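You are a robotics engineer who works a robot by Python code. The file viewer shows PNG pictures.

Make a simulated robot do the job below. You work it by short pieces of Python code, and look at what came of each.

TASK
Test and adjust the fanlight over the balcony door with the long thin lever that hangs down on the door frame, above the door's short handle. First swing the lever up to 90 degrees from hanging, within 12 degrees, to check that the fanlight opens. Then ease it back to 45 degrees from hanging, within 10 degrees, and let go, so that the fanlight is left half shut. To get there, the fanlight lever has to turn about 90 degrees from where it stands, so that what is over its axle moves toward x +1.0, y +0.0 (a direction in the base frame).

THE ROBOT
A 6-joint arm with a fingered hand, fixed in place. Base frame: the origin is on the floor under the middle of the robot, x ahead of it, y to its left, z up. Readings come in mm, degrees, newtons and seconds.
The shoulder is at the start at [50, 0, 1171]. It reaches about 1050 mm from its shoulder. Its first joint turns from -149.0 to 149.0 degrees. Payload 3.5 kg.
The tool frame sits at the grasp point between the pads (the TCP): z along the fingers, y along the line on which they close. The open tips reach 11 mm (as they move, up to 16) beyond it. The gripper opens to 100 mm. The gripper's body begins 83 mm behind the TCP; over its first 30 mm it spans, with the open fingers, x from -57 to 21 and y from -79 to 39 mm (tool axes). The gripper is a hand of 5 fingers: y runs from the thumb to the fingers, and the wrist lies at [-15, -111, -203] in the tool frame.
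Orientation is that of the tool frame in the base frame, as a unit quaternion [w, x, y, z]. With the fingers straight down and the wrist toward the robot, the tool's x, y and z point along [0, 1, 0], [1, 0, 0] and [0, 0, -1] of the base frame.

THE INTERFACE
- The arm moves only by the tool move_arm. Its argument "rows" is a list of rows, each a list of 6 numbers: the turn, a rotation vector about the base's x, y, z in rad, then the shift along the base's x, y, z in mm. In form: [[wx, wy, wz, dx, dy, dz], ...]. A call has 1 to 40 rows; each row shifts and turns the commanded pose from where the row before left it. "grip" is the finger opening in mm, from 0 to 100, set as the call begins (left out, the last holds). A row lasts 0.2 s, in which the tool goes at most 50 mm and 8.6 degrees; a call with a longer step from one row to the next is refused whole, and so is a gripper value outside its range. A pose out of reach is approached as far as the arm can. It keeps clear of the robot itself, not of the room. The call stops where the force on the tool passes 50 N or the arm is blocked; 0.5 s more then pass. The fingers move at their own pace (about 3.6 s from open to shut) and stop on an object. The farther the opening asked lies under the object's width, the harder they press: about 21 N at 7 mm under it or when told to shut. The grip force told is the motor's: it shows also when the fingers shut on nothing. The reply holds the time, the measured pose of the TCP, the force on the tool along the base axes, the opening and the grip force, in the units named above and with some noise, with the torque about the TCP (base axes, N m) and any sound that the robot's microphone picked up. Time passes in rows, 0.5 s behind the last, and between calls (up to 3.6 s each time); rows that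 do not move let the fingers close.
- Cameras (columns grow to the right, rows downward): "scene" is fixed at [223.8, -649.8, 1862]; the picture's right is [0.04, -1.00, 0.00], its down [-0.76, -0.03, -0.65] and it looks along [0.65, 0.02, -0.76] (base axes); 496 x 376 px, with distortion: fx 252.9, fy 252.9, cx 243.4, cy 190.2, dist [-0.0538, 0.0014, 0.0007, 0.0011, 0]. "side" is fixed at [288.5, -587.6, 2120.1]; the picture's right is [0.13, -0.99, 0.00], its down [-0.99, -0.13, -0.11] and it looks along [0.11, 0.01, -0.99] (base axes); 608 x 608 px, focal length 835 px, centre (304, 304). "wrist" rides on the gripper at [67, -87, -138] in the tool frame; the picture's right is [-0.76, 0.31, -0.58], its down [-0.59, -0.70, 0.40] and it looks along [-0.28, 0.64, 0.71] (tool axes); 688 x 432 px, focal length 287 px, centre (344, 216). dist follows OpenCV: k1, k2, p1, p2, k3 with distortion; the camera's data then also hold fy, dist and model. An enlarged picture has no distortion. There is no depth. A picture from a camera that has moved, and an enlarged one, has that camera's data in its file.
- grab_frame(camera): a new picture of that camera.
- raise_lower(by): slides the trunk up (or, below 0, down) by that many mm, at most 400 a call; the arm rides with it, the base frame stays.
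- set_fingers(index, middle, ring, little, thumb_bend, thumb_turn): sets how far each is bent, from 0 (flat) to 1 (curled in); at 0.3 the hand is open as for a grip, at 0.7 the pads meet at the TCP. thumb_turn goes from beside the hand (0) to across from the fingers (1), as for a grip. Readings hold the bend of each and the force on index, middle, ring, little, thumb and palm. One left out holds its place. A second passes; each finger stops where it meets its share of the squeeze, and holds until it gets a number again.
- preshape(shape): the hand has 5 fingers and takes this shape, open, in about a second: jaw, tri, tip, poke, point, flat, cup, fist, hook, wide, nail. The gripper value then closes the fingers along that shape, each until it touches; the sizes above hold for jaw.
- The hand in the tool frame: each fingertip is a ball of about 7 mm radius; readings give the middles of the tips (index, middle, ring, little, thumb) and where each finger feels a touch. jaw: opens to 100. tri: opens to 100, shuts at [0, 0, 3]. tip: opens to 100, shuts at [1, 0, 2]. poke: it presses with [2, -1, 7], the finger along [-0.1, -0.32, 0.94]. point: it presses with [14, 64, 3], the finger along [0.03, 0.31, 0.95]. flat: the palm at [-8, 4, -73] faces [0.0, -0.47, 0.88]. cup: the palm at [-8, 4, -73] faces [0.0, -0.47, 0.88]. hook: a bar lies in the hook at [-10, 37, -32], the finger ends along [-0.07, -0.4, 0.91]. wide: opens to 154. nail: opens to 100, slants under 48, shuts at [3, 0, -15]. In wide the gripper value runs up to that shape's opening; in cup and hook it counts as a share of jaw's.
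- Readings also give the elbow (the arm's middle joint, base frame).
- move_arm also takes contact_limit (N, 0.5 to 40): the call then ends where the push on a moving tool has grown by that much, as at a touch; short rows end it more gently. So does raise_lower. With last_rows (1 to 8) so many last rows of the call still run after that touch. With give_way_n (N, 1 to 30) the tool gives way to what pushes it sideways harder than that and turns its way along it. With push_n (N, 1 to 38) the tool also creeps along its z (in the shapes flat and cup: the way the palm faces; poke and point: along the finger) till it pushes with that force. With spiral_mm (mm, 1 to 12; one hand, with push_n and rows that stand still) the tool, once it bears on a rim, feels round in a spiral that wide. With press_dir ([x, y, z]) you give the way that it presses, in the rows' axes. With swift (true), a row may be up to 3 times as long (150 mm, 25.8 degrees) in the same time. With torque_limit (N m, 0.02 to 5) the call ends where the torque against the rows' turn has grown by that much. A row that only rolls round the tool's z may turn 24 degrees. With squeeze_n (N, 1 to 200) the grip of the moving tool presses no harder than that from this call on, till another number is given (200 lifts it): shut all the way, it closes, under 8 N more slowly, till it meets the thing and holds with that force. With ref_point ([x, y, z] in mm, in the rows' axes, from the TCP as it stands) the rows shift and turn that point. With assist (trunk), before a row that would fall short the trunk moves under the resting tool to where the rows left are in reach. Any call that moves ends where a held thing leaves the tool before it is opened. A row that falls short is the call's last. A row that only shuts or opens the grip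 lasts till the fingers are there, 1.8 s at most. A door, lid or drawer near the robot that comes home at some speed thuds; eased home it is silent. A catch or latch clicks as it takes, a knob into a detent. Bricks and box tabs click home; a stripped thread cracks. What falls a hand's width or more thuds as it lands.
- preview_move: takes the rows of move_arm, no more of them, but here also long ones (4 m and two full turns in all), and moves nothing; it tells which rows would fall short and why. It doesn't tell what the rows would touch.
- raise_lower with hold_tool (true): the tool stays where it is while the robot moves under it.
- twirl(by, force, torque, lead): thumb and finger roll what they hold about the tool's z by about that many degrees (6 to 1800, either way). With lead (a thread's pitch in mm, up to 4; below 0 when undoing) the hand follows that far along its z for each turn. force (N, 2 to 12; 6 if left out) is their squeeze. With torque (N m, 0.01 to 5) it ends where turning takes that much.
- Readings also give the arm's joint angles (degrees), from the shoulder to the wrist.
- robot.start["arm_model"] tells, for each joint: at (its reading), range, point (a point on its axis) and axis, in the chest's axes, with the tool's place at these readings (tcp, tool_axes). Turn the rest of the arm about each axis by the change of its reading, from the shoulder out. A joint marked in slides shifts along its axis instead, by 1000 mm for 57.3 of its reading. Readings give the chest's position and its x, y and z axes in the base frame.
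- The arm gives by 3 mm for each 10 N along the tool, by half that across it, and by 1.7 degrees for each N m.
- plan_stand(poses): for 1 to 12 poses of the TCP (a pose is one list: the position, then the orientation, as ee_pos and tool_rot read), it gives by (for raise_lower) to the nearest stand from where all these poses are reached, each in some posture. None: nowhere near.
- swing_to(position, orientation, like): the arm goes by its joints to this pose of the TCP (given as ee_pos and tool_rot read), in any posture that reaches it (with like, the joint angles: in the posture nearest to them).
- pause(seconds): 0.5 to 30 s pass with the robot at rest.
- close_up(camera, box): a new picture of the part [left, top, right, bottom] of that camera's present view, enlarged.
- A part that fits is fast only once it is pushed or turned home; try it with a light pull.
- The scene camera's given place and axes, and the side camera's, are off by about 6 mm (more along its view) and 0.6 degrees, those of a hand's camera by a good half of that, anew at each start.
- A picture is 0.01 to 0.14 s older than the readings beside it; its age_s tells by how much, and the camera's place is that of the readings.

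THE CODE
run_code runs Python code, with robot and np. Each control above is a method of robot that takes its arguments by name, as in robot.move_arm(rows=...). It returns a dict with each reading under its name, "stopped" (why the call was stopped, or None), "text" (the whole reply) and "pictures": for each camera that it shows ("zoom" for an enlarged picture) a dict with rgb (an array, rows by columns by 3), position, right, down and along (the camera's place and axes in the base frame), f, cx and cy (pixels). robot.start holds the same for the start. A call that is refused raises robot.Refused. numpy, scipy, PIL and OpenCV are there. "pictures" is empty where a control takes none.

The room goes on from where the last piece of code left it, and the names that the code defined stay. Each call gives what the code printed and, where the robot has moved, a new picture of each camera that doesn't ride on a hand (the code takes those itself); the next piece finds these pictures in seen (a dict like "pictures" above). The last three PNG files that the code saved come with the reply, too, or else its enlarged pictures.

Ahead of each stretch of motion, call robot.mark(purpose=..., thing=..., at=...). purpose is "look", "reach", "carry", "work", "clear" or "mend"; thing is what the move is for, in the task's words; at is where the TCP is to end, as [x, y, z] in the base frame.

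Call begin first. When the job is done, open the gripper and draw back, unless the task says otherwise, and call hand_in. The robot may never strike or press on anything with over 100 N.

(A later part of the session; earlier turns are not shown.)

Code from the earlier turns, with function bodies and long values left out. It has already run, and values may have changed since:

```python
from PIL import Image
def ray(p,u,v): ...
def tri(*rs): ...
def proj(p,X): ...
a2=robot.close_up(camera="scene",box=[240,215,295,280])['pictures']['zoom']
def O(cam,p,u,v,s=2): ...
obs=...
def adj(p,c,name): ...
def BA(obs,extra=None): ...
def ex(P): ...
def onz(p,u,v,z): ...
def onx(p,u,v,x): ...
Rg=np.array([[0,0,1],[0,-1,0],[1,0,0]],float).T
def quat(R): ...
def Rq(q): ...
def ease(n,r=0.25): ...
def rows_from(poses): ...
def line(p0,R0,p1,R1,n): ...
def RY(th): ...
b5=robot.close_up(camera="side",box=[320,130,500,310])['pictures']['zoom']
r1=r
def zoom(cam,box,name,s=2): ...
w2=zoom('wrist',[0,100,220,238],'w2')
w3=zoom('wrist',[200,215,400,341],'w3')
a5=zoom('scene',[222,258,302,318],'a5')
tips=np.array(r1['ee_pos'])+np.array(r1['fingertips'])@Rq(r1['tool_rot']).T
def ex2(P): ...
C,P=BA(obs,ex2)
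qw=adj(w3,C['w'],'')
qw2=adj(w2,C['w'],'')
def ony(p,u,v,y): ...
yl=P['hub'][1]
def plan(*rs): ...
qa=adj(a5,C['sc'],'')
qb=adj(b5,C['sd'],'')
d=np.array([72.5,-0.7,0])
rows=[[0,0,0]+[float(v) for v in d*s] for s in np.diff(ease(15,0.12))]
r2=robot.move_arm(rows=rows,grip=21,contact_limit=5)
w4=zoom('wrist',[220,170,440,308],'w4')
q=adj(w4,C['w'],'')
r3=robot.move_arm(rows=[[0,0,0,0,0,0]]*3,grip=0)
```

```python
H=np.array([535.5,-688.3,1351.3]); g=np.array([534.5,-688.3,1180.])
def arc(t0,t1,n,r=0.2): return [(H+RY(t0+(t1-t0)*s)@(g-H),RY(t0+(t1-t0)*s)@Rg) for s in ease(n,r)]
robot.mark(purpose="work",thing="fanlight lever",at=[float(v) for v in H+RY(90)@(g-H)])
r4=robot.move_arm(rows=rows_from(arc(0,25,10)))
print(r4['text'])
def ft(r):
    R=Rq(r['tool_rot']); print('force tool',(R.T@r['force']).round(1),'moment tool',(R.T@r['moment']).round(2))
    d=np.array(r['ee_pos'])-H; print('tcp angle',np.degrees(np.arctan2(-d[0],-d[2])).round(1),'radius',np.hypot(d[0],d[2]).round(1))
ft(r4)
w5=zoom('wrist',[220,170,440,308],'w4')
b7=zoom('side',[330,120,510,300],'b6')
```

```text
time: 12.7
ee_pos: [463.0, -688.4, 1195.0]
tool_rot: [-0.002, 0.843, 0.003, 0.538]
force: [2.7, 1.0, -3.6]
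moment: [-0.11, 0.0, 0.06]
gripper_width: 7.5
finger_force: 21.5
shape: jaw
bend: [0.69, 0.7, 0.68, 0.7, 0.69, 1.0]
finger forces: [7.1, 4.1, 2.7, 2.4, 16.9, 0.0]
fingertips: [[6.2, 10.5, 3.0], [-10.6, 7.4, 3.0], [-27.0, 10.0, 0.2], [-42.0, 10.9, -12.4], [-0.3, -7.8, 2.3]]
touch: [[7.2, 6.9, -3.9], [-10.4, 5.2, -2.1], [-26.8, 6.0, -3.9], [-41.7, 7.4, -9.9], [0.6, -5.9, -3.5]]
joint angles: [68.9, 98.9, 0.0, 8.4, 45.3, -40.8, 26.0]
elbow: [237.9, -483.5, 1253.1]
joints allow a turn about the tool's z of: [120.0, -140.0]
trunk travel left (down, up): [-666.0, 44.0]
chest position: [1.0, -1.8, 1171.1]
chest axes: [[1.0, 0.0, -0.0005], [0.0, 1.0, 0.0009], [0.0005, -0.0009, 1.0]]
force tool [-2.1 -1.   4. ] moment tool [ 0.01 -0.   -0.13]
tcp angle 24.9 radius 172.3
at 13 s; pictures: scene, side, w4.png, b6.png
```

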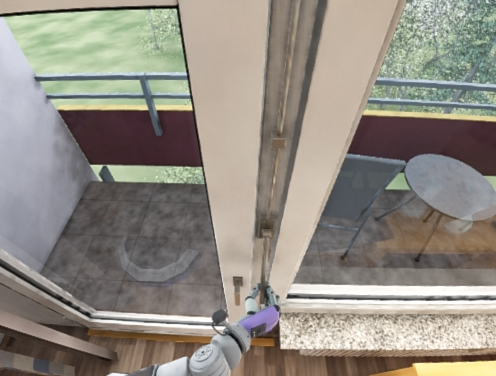

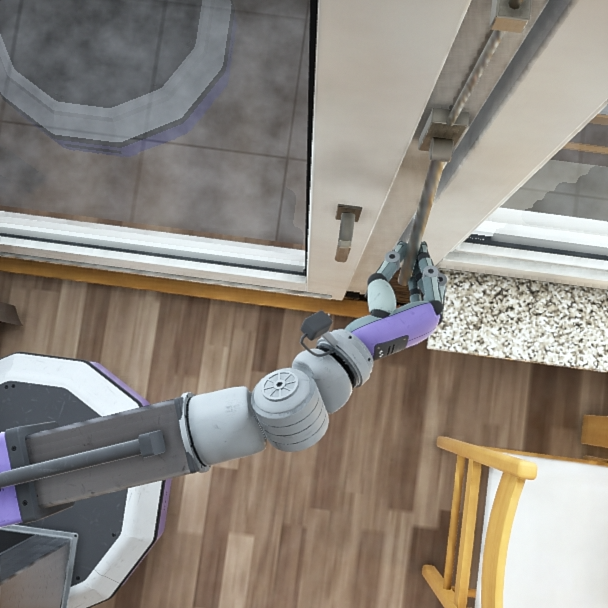

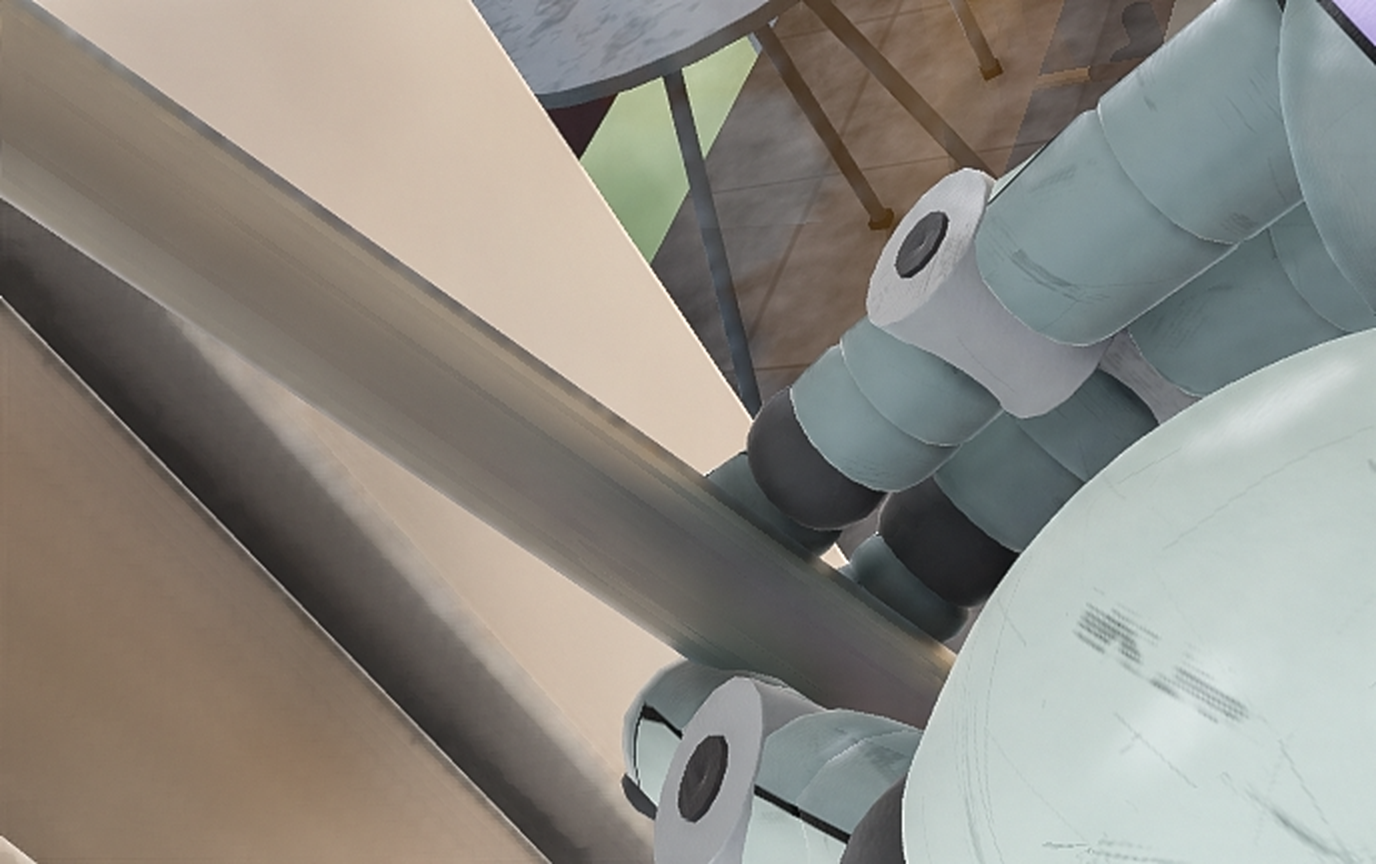

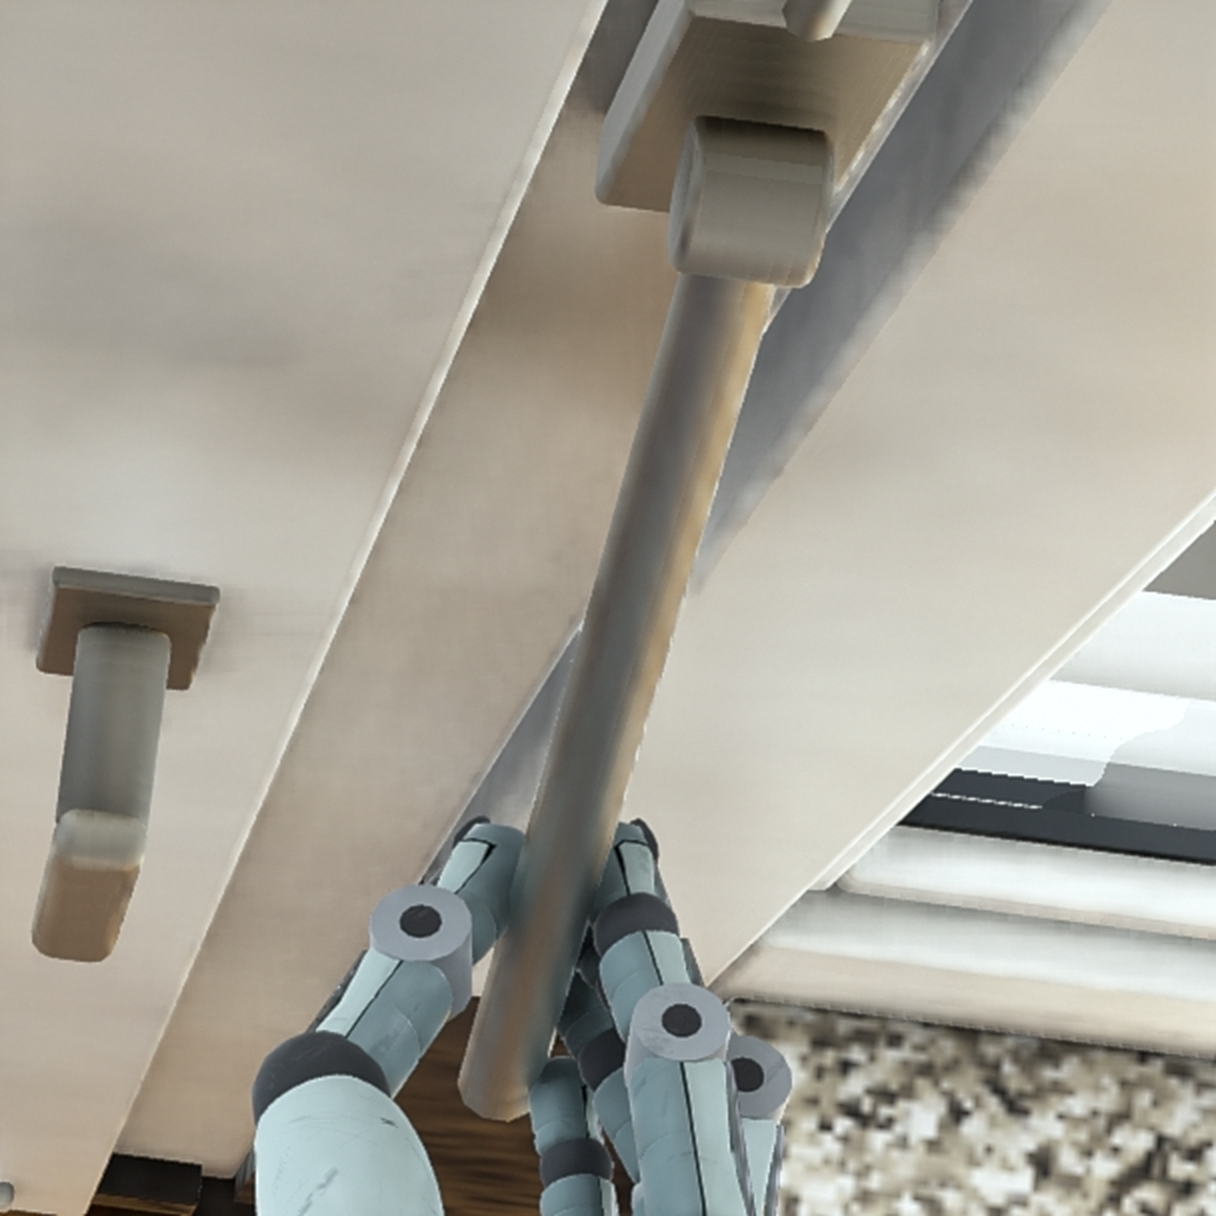

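```python
def pose(t):
    extra=1.2*max(0,t-25)/65
    return (H+RY(t)@(g-H+[0,0,-extra]),RY(t)@Rg)
def arc(t0,t1,n,r=0.2): return [pose(t0+(t1-t0)*s) for s in ease(n,r)]
robot.mark(purpose="work",thing="fanlight lever",at=[float(v) for v in pose(89.5)[0]])
r5=robot.move_arm(rows=rows_from(arc(25,89.5,20)))
print(r5['text']); ft(r5)
w6=robot.grab_frame(camera="wrist")['pictures']['wrist']
Image.fromarray(w6['rgb']).resize((1376,864),Image.LANCZOS).save('w1.png')
b8=zoom('side',[280,110,560,390],'b6')
a8=zoom('scene',[170,215,380,375],'a6')
```

```text
time: 17.2
ee_pos: [364.4, -689.8, 1348.6]
tool_rot: [-0.003, 1.0, 0.002, 0.003]
force: [2.1, 0.7, -2.8]
moment: [0.06, -0.01, 0.15]
gripper_width: 6.5
finger_force: 21.5
shape: jaw
bend: [0.7, 0.71, 0.7, 0.69, 0.69, 1.0]
finger forces: [6.7, 2.2, 1.4, 3.5, 15.0, 0.1]
fingertips: [[6.1, 10.0, 1.9], [-10.8, 6.2, 2.4], [-27.3, 7.7, -0.1], [-42.0, 10.9, -12.4], [0.6, -7.0, 2.4]]
touch: [[7.4, 6.9, -7.1], [-10.5, 6.2, -4.4], [-27.3, 6.6, -7.0], [-41.9, 6.9, -12.2], [1.2, -6.6, -5.7]]
joint angles: [62.8, 120.5, 0.0, 15.6, -15.6, -86.8, 23.2]
elbow: [306.7, -501.3, 1502.9]
joints allow a turn about the tool's z of: [50.0, -80.0]
trunk travel left (down, up): [-666.0, 44.0]
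chest position: [1.1, -1.8, 1171.1]
chest axes: [[1.0, -0.0001, -0.0006], [0.0001, 1.0, 0.0009], [0.0006, -0.0009, 1.0]]
force tool [ 2.1 -0.7  2.8] moment tool [ 0.06  0.01 -0.15]
tcp angle 89.1 radius 171.1
at 17 s; pictures: scene, side, w1.png, b6.png, a6.png
```

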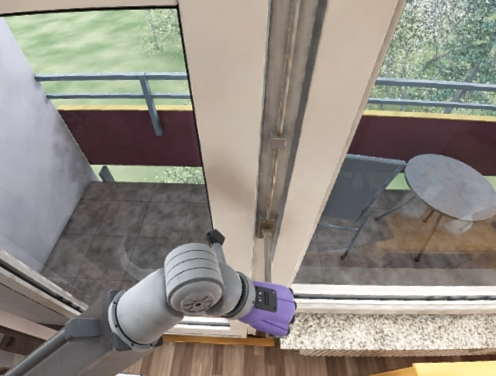

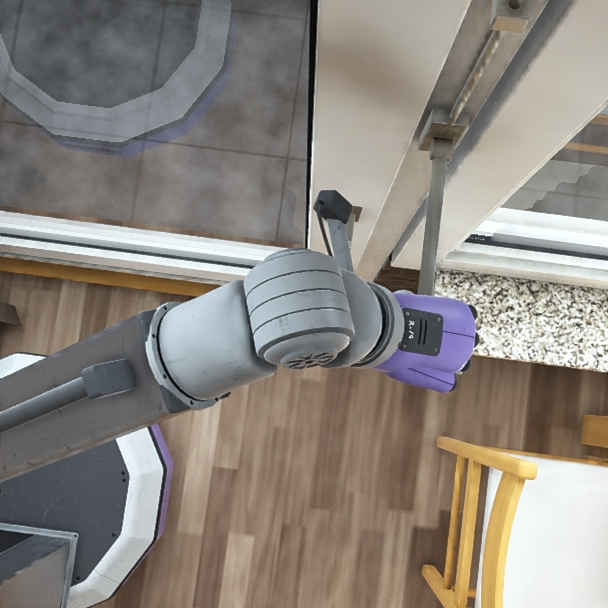

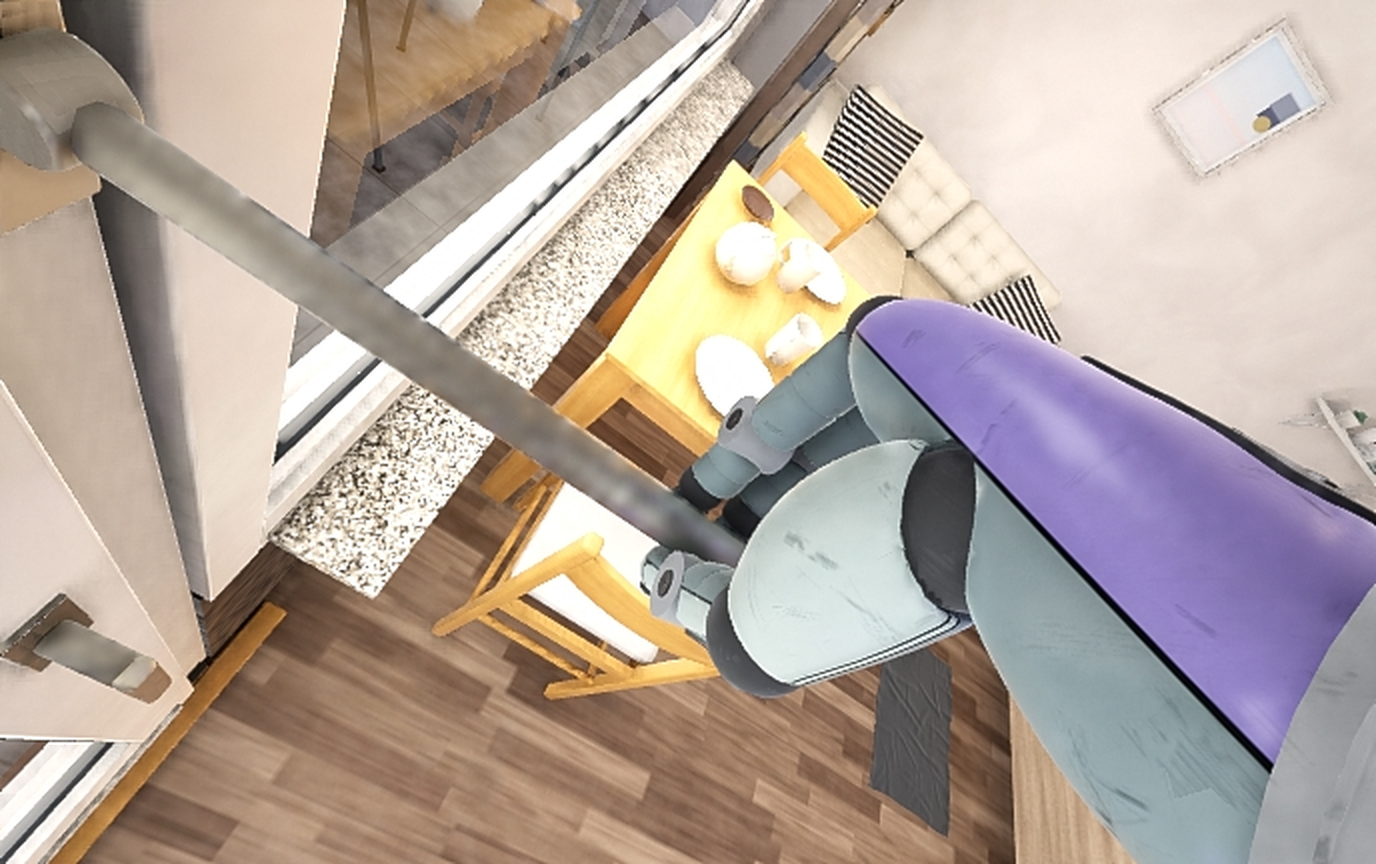

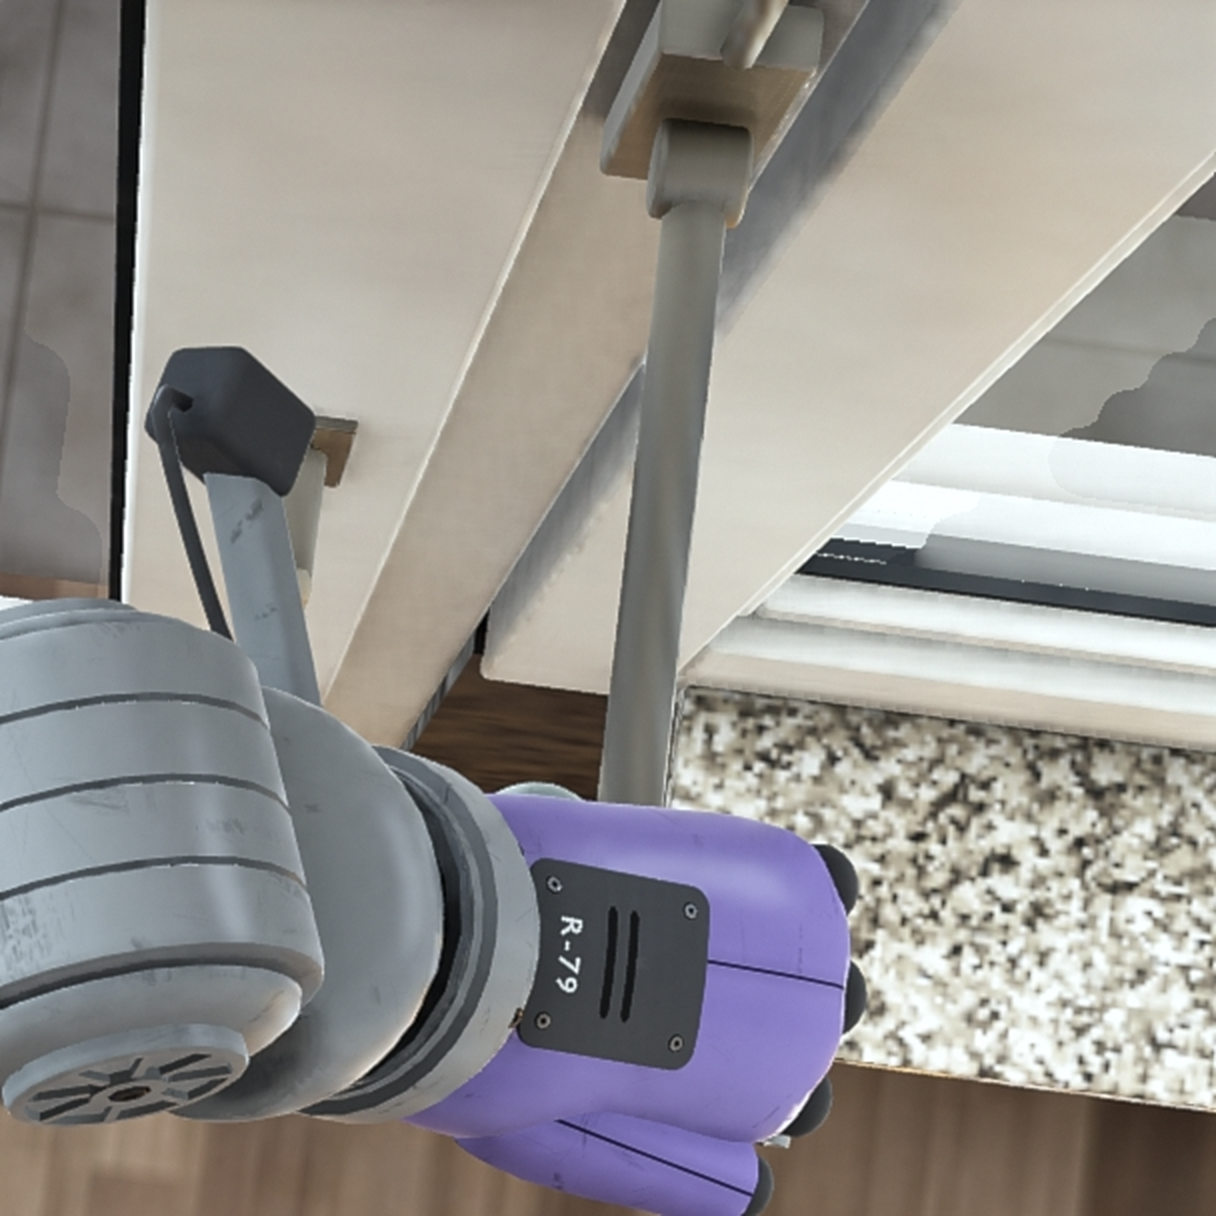

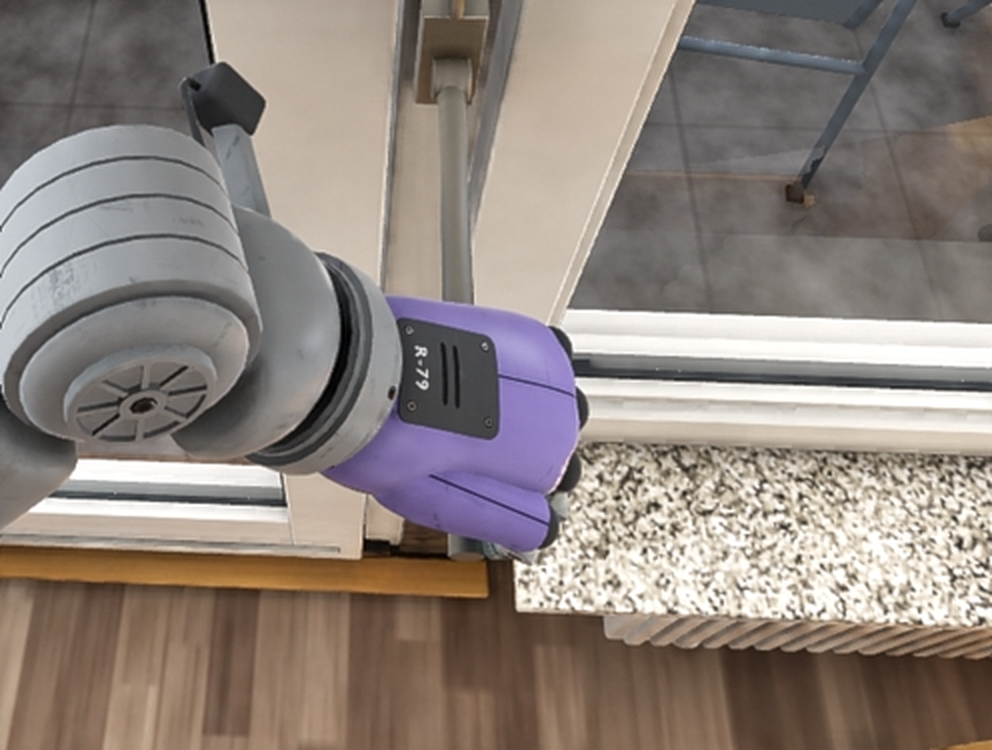

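```python
q=adj(w6,C['w'],'')
pts=[ony(q,u/2,v/2,-688.6) for u,v in ((150,169),(400,337),(640,500))]
print(np.round(pts,1))
d=pts[-1]-pts[0]; ang=np.degrees(np.arctan2(-d[0],-d[2])); d=pts[-1]-H; ang2=np.degrees(np.arctan2(-d[0],-d[2])); print(ang,ang2)
if abs(ang2-90)<5:
    robot.mark(purpose="work",thing="fanlight lever",at=[float(v) for v in pose(42)[0]])
    r6=robot.move_arm(rows=[[0]*6]*3+rows_from(arc(89.5,42,17)))
    print(r6['text']); ft(r6)
    w7=robot.grab_frame(camera="wrist")['pictures']['wrist']
    Image.fromarray(w7['rgb']).resize((1376,864),Image.LANCZOS).save('w1.png')
    b9=zoom('side',[300,120,540,360],'b6')
```

```text
[[ 517.3 -688.6 1349.6]
 [ 457.9 -688.6 1352.5]
 [ 385.5 -688.6 1355.3]]
92.4608003045567 91.53261780332052
time: 19.4
ee_pos: [369.6, -689.8, 1306.8]
tool_rot: [0.001, 0.992, 0.002, 0.128]
force: [0.4, 0.0, 0.4]
moment: [0.01, 0.03, -0.04]
gripper_width: 0.1
finger_force: 21.2
shape: jaw
bend: [0.7, 0.72, 0.72, 0.7, 0.74, 1.0]
finger forces: [0.0, 0.0, 0.1, 0.0, 0.0, 0.1]
fingertips: [[5.0, 8.1, 1.8], [-11.4, 2.0, 1.9], [-27.3, 4.4, -0.9], [-42.1, 9.1, -12.3], [0.3, 0.3, 0.3]]
joint angles: [66.4, 117.6, 0.0, 13.2, -3.2, -78.1, 27.9]
elbow: [269.5, -497.2, 1455.4]
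joints allow a turn about the tool's z of: [70.0, -80.0]
trunk travel left (down, up): [-666.0, 44.0]
chest position: [1.3, -1.9, 1170.9]
chest axes: [[1.0, 0.0, 0.0], [0.0, 1.0, 0.0008], [0.0, -0.0008, 1.0]]
stopped in row 9: the held thing left the tool; the commanded pose is now the measured one
force tool [ 0.5  0.  -0.3] moment tool [-0.   -0.03  0.04]
tcp angle 75.0 radius 171.8
at 19 s; pictures: scene, side, w1.png, b6.png
```

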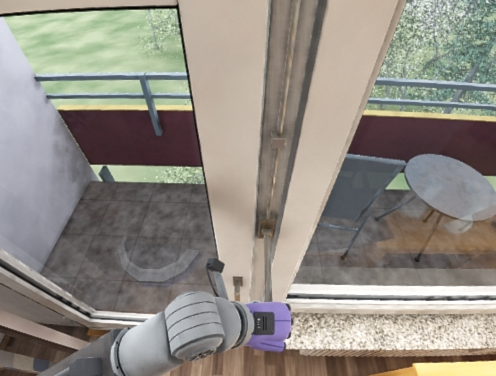

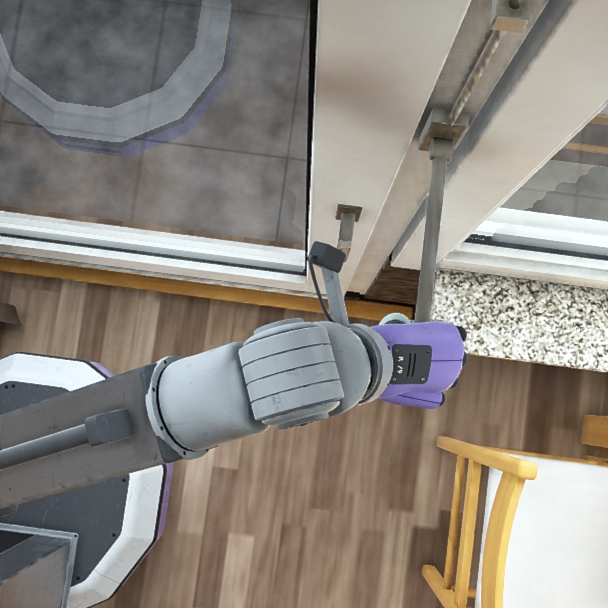

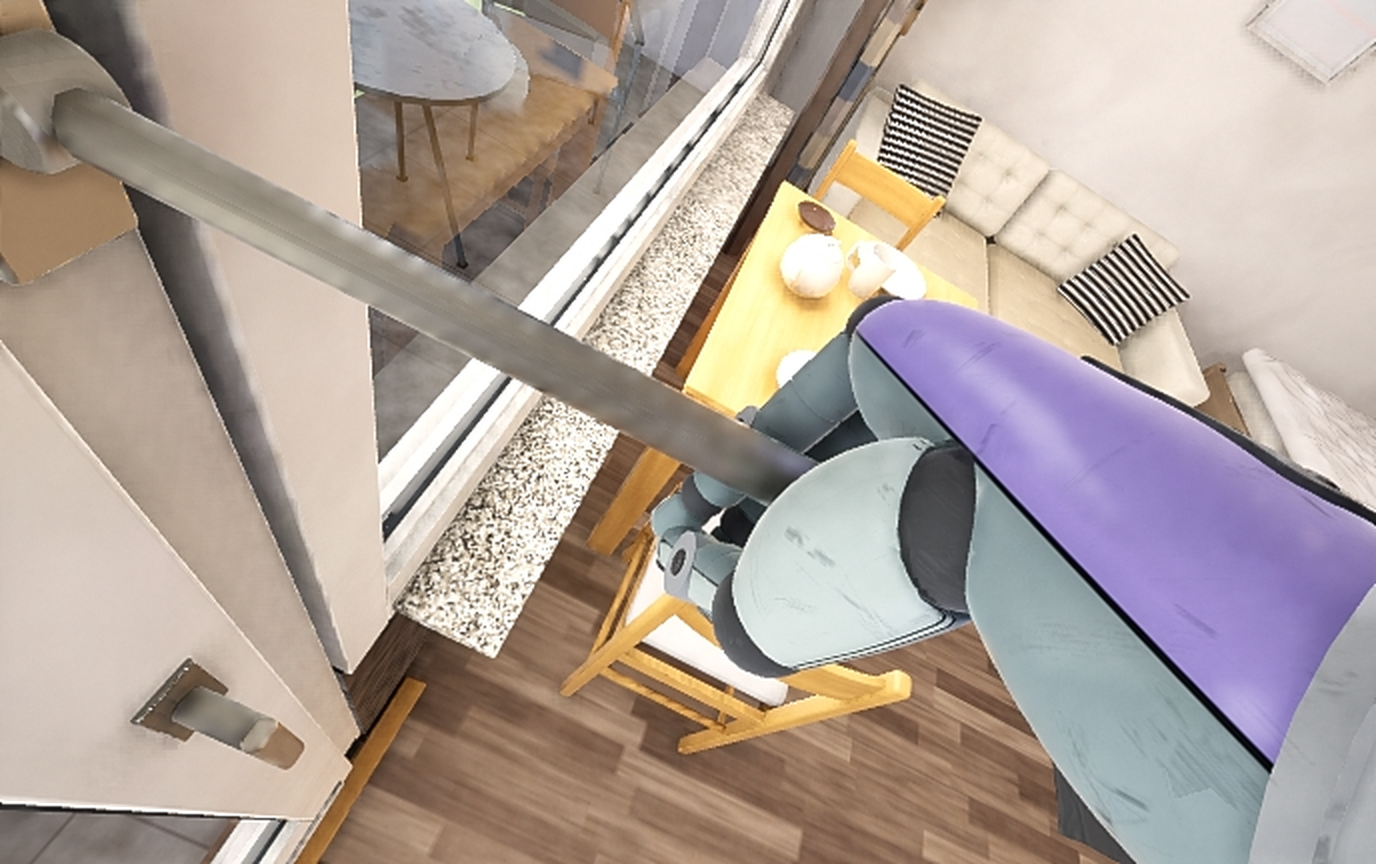

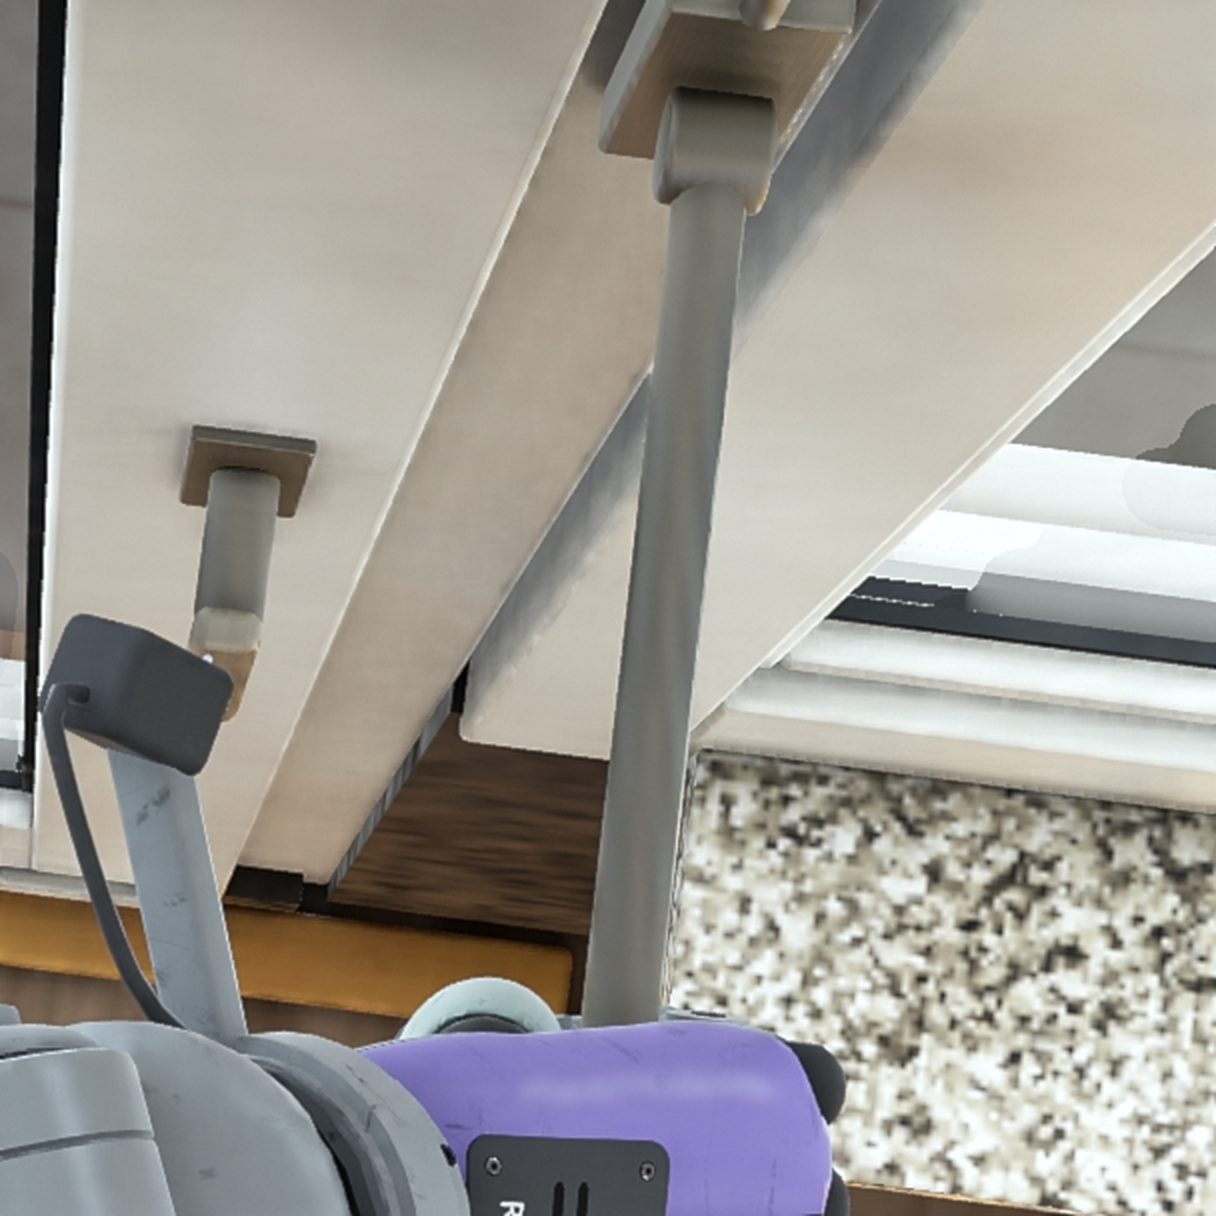

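```python
q=adj(w7,C['w'],'')
pts=[ony(q,u/2,v/2,-688.6) for u,v in ((150,162),(450,311),(720,449))]
print(np.round(pts,1))
def angs(pts):
    d=pts[-1]-pts[0]; e=pts[-1]-H
    print('lever angle',np.degrees(np.arctan2(-d[0],-d[2])).round(1),np.degrees(np.arctan2(-e[0],-e[2])).round(1))
angs(pts)
R6=Rq(r6['tool_rot']);p6=np.array(r6['ee_pos'])
u=(pts[-1]-H)/np.linalg.norm(pts[-1]-H)
for L in (150,175,200,228): print(L,(R6.T@(H+u*L-p6)).round(1))
def pose2(phi,d,r=168): return (np.array([H[0],p6[1],H[2]])+RY(phi)@[d,0,-r],RY(phi)@Rg)
path=[]
for s in ease(22,0.2):
    path.append(pose2(75.2-30.2*s**2,66*(1-(1-s)**2),171.8-3.8*min(1,s*6)))
off=p6-path[0][0]; print(off)
rows6=rows_from(path)
print(path[-1][0],np.linalg.norm(np.array(rows6)[:,3:],axis=1).round(1))
print(robot.preview_move(rows=rows6)['text'])
```

```text
[[ 513.8 -688.6 1350.3]
 [ 445.5 -688.6 1353.5]
 [ 379.3 -688.6 1355.3]]
lever angle 92.1 91.5
150 [ 27.7  -1.  -42.7]
175 [  3.7  -1.1 -49.7]
200 [-20.3  -1.1 -56.7]
228 [-47.2  -1.2 -64.5]
[ 0.20025816  0.         -0.61441879]
[ 463.37510832 -689.8        1185.8370132 ] [ 0.9  2.6  4.4  6.2  8.   8.   8.1  8.3  8.4  8.6  8.8  9.   9.2  9.4
  9.6  9.8 10.  10.3  8.3  6.   3.7  1.2]
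every row is in reach
fingertips at the last pose, as now bent (base frame): [[467.0, -697.0, 1188.0], [457.0, -691.0, 1175.0], [443.0, -693.0, 1167.0], [424.0, -698.0, 1164.0], [462.0, -689.0, 1185.0]]
at 19 s; pictures: scene, side
```

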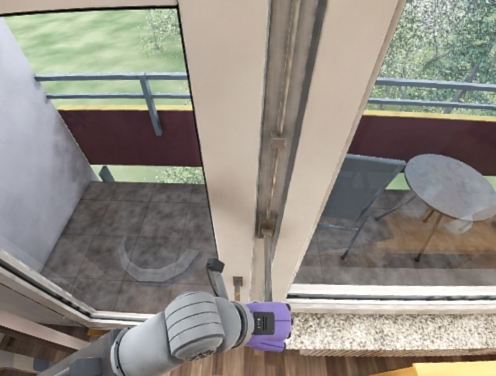

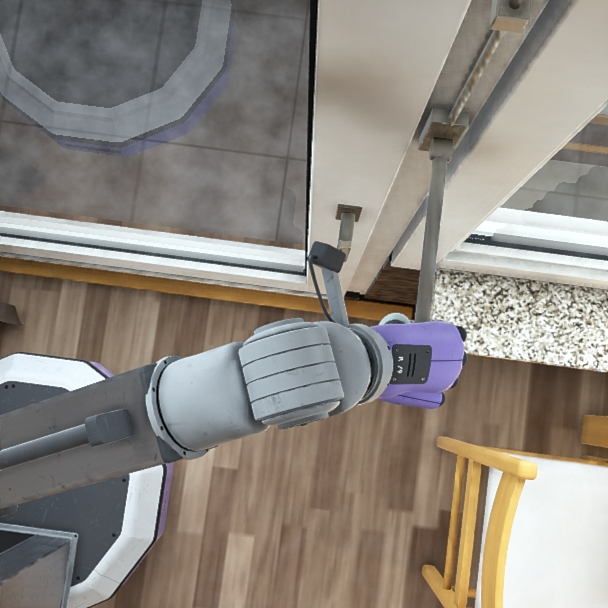

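```python
path=[pose2(75.2-29.2*s**2,66*(1-(1-s)**2),171.8-3.8*min(1,s*6)) for s in ease(22,0.2)]
robot.mark(purpose="work",thing="fanlight lever",at=[float(v) for v in path[-1][0]])
r7=robot.move_arm(rows=rows_from(path),contact_limit=20)
print(r7['text']); ft(r7)
w8=robot.grab_frame(camera="wrist")['pictures']['wrist']
Image.fromarray(w8['rgb']).resize((1376,864),Image.LANCZOS).save('w1.png')
b9=zoom('side',[300,120,540,360],'b6')
```

```text
time: 26.4
ee_pos: [458.5, -690.2, 1187.1]
tool_rot: [-0.003, 0.928, 0.004, 0.372]
force: [-1.4, -0.2, 1.2]
moment: [0.01, 0.06, 0.09]
gripper_width: 0.1
finger_force: 2.6
shape: jaw
bend: [0.7, 0.71, 0.71, 0.71, 0.7, 1.0]
finger forces: [0.0, 0.1, 0.0, 0.0, 0.0, 1.8]
fingertips: [[6.1, 5.8, 2.1], [-11.1, 3.4, 3.9], [-27.2, 4.1, -0.4], [-42.6, 6.6, -11.7], [-0.9, -4.2, 2.2]]
joint angles: [66.0, 103.6, 0.0, 9.8, 19.6, -52.1, 34.3]
elbow: [269.8, -488.1, 1300.4]
joints allow a turn about the tool's z of: [100.0, -130.0]
trunk travel left (down, up): [-666.0, 44.0]
chest position: [1.1, -1.9, 1170.9]
chest axes: [[1.0, 0.0, 0.0002], [0.0, 1.0, 0.0008], [-0.0002, -0.0008, 1.0]]
force tool [-0.2  0.2 -1.8] moment tool [ 0.07 -0.06 -0.06]
tcp angle 25.1 radius 181.4
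at 26 s; pictures: scene, side, w1.png, b6.png
```

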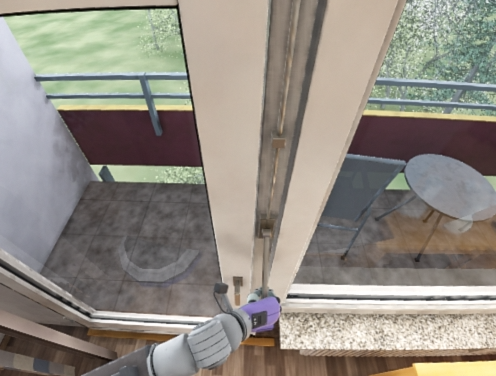

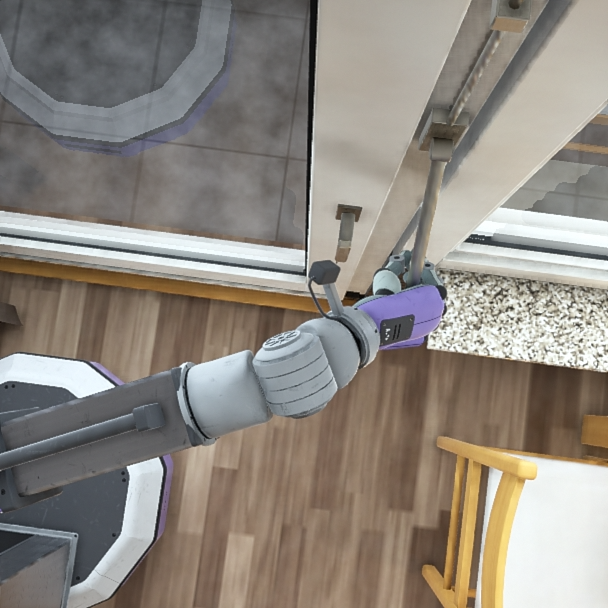

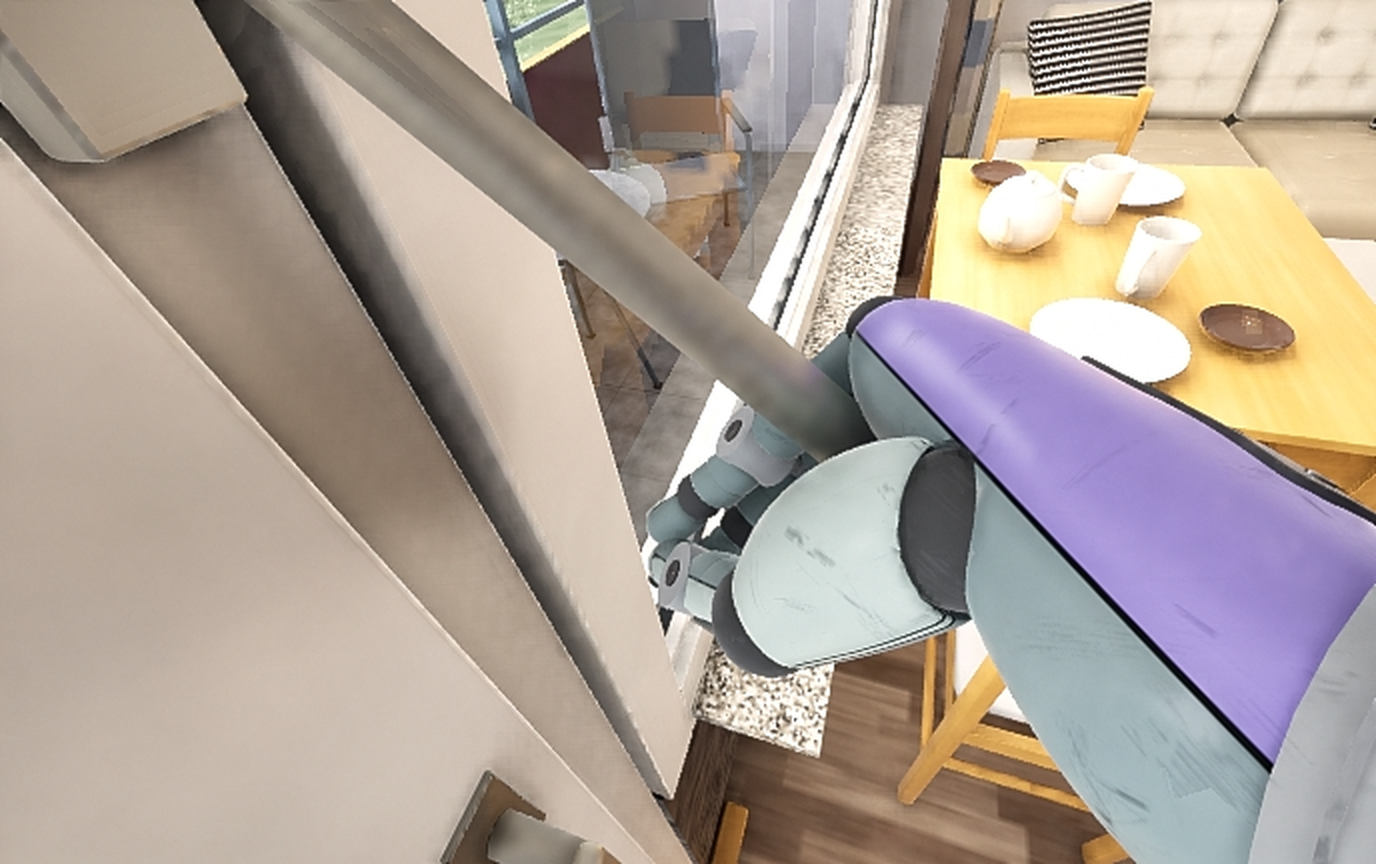

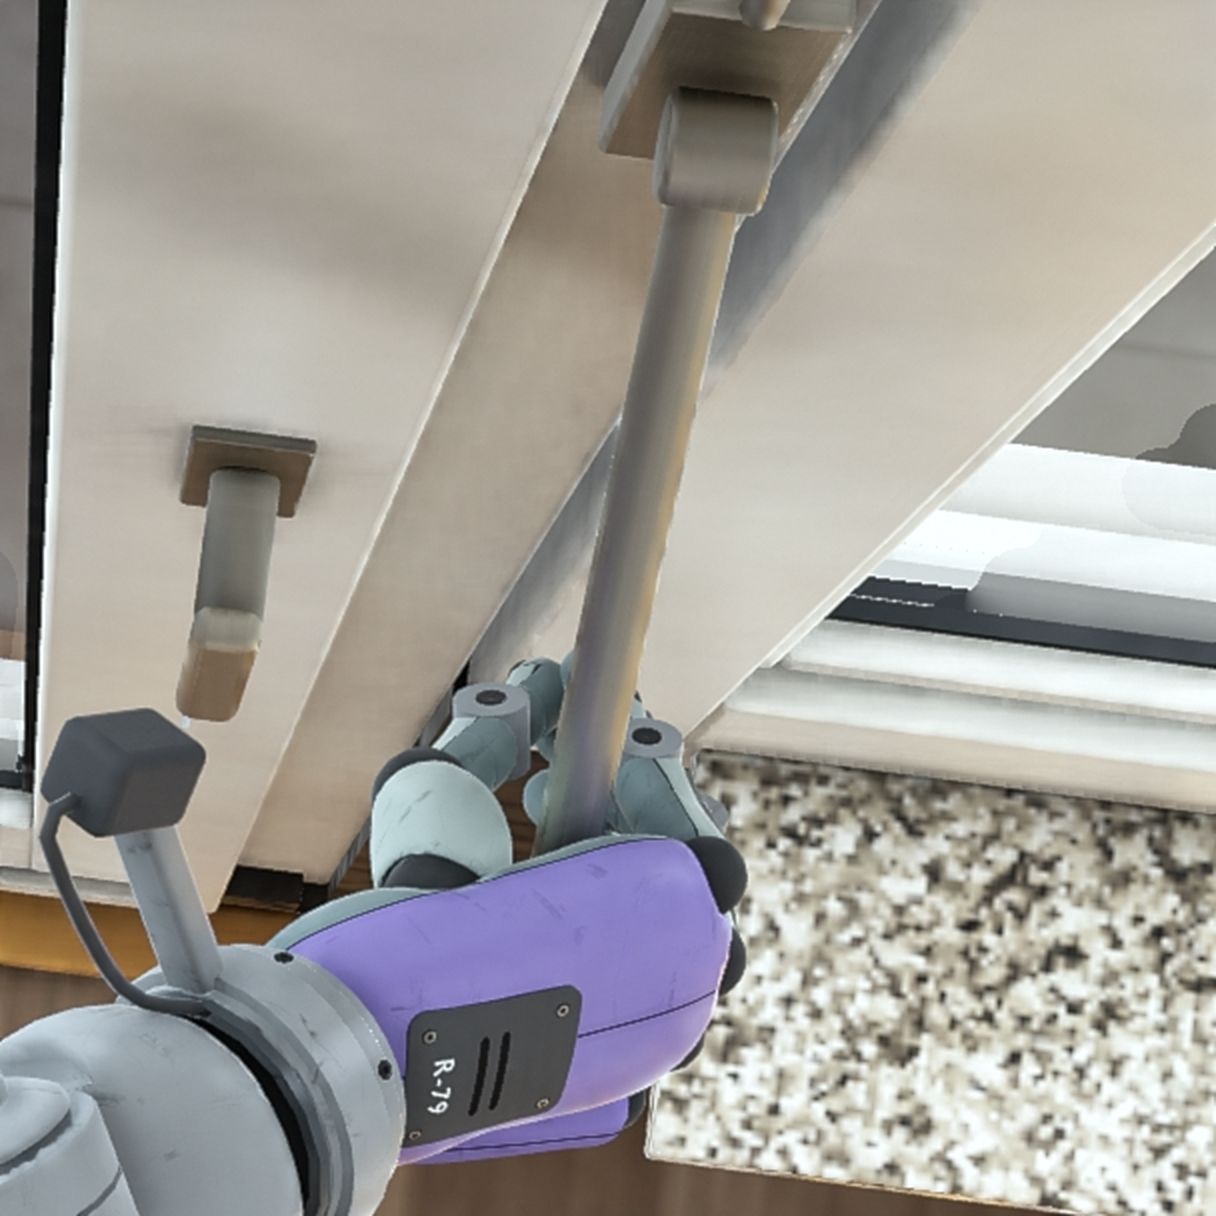

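```python
q=adj(w8,C['w'],'')
pts=[ony(q,u/2,v/2,-688.6) for u,v in ((320,2),(575,209),(780,380))]
print(np.round(pts,1)); angs(pts)
R7=Rq(r7['tool_rot']);p7=np.array(r7['ee_pos'])
u=(pts[-1]-H)/np.linalg.norm(pts[-1]-H)
for L in (150,175,200,228): print(L,(R7.T@(H+u*L-p7)).round(1))
end=p7+R7@[-110,0,-110]; print(end)
rows8=rows_from(line(p7,R7,end,R7,12))
print(robot.preview_move(rows=rows8)['text'])
print('wrist',end+R7@[-15,-111,-203])
```

```text
[[ 500.4 -688.6 1318.4]
 [ 466.2 -688.6 1288.5]
 [ 431.  -688.6 1256.8]]
lever angle 48.4 47.9
150 [ 19.2  -2.1 -69.6]
175 [ -5.8  -2.2 -70.3]
200 [-30.8  -2.2 -71. ]
228 [-58.8  -2.3 -71.7]
[ 302.98459523 -691.71157521 1190.66005894]
every row is in reach
fingertips at the last pose, as now bent (base frame): [[310.0, -697.0, 1193.0], [299.0, -694.0, 1180.0], [285.0, -695.0, 1171.0], [266.0, -697.0, 1170.0], [305.0, -687.0, 1188.0]]
wrist [ 150.85614395 -582.53017738 1327.37639549]
at 26 s; pictures: scene, side
```

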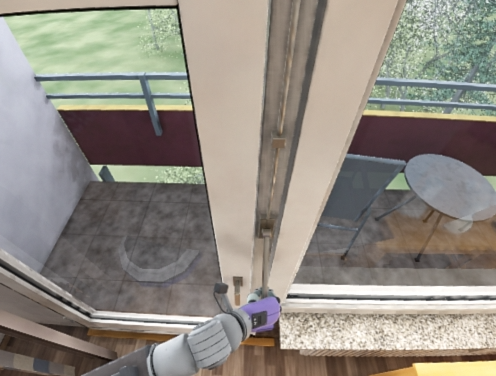

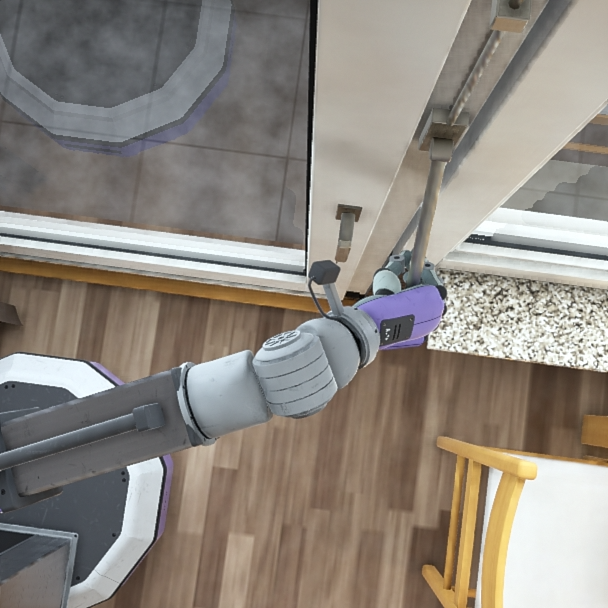

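```python
end=p7+R7@[-150,0,-90]; end[1]=p7[1]
rows8=rows_from(line(p7,R7,end,R7,18))
pv=robot.preview_move(rows=rows8)['text']; print(end,pv)
assert pv.startswith('every row')
robot.mark(purpose="clear",thing="fanlight lever",at=[float(v) for v in end])
r8=robot.move_arm(rows=rows8,grip=100)
print(r8['text'])
w9=robot.grab_frame(camera="wrist")['pictures']['wrist']
Image.fromarray(w9['rgb']).resize((1376,864),Image.LANCZOS).save('w1.png')
b10=zoom('side',[300,120,540,360],'b6')
a10=zoom('scene',[190,215,380,358],'a6')
Hh=P['hub']
for t in (35,45,48,55):
    X=Hh+RY(t)@[0,0,-228.8]
    print(t,(2*proj(adj(w9,C['w'],''),X)).round(),(2*proj(adj(b10,C['sd'],''),X)).round(),(2*proj(adj(a10,C['sc'],''),X)).round())
```

```text
[ 287.87488558 -690.2        1148.5685477 ] every row is in reach
fingertips at the last pose, as now bent (base frame): [[295.0, -695.0, 1151.0], [284.0, -692.0, 1138.0], [269.0, -693.0, 1130.0], [250.0, -695.0, 1128.0], [290.0, -685.0, 1146.0]]
time: 30.5
ee_pos: [288.7, -688.3, 1149.8]
tool_rot: [-0.001, 0.927, 0.002, 0.374]
force: [-0.2, -0.5, -0.3]
moment: [0.02, -0.03, 0.03]
gripper_width: 99.3
finger_force: 0.2
shape: jaw
bend: [0.3, 0.3, 0.29, 0.3, 0.28, 0.98]
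finger forces: [0.0, 0.0, 0.0, 0.0, 0.0, 0.0]
fingertips: [[7.4, 56.2, -0.3], [-10.6, 57.0, 3.8], [-26.6, 57.5, 0.6], [-42.9, 54.3, -21.4], [0.8, -57.7, 3.4]]
joint angles: [81.4, 101.1, 0.0, 6.6, 33.5, -56.5, 16.4]
elbow: [124.1, -479.7, 1269.5]
joints allow a turn about the tool's z of: [110.0, -90.0]
trunk travel left (down, up): [-666.0, 44.0]
chest position: [0.9, -1.8, 1170.9]
chest axes: [[1.0, 0.0, 0.0003], [0.0, 1.0, 0.0008], [-0.0003, -0.0008, 1.0]]
35 [347. 449.] [514. 950.] [373. 503.]
45 [382. 406.] [ 511. 1074.] [377. 557.]
48 [391. 387.] [ 512. 1108.] [378. 572.]
55 [405. 327.] [ 514. 1182.] [381. 605.]
at 31 s; pictures: scene, side, w1.png, b6.png, a6.png
```

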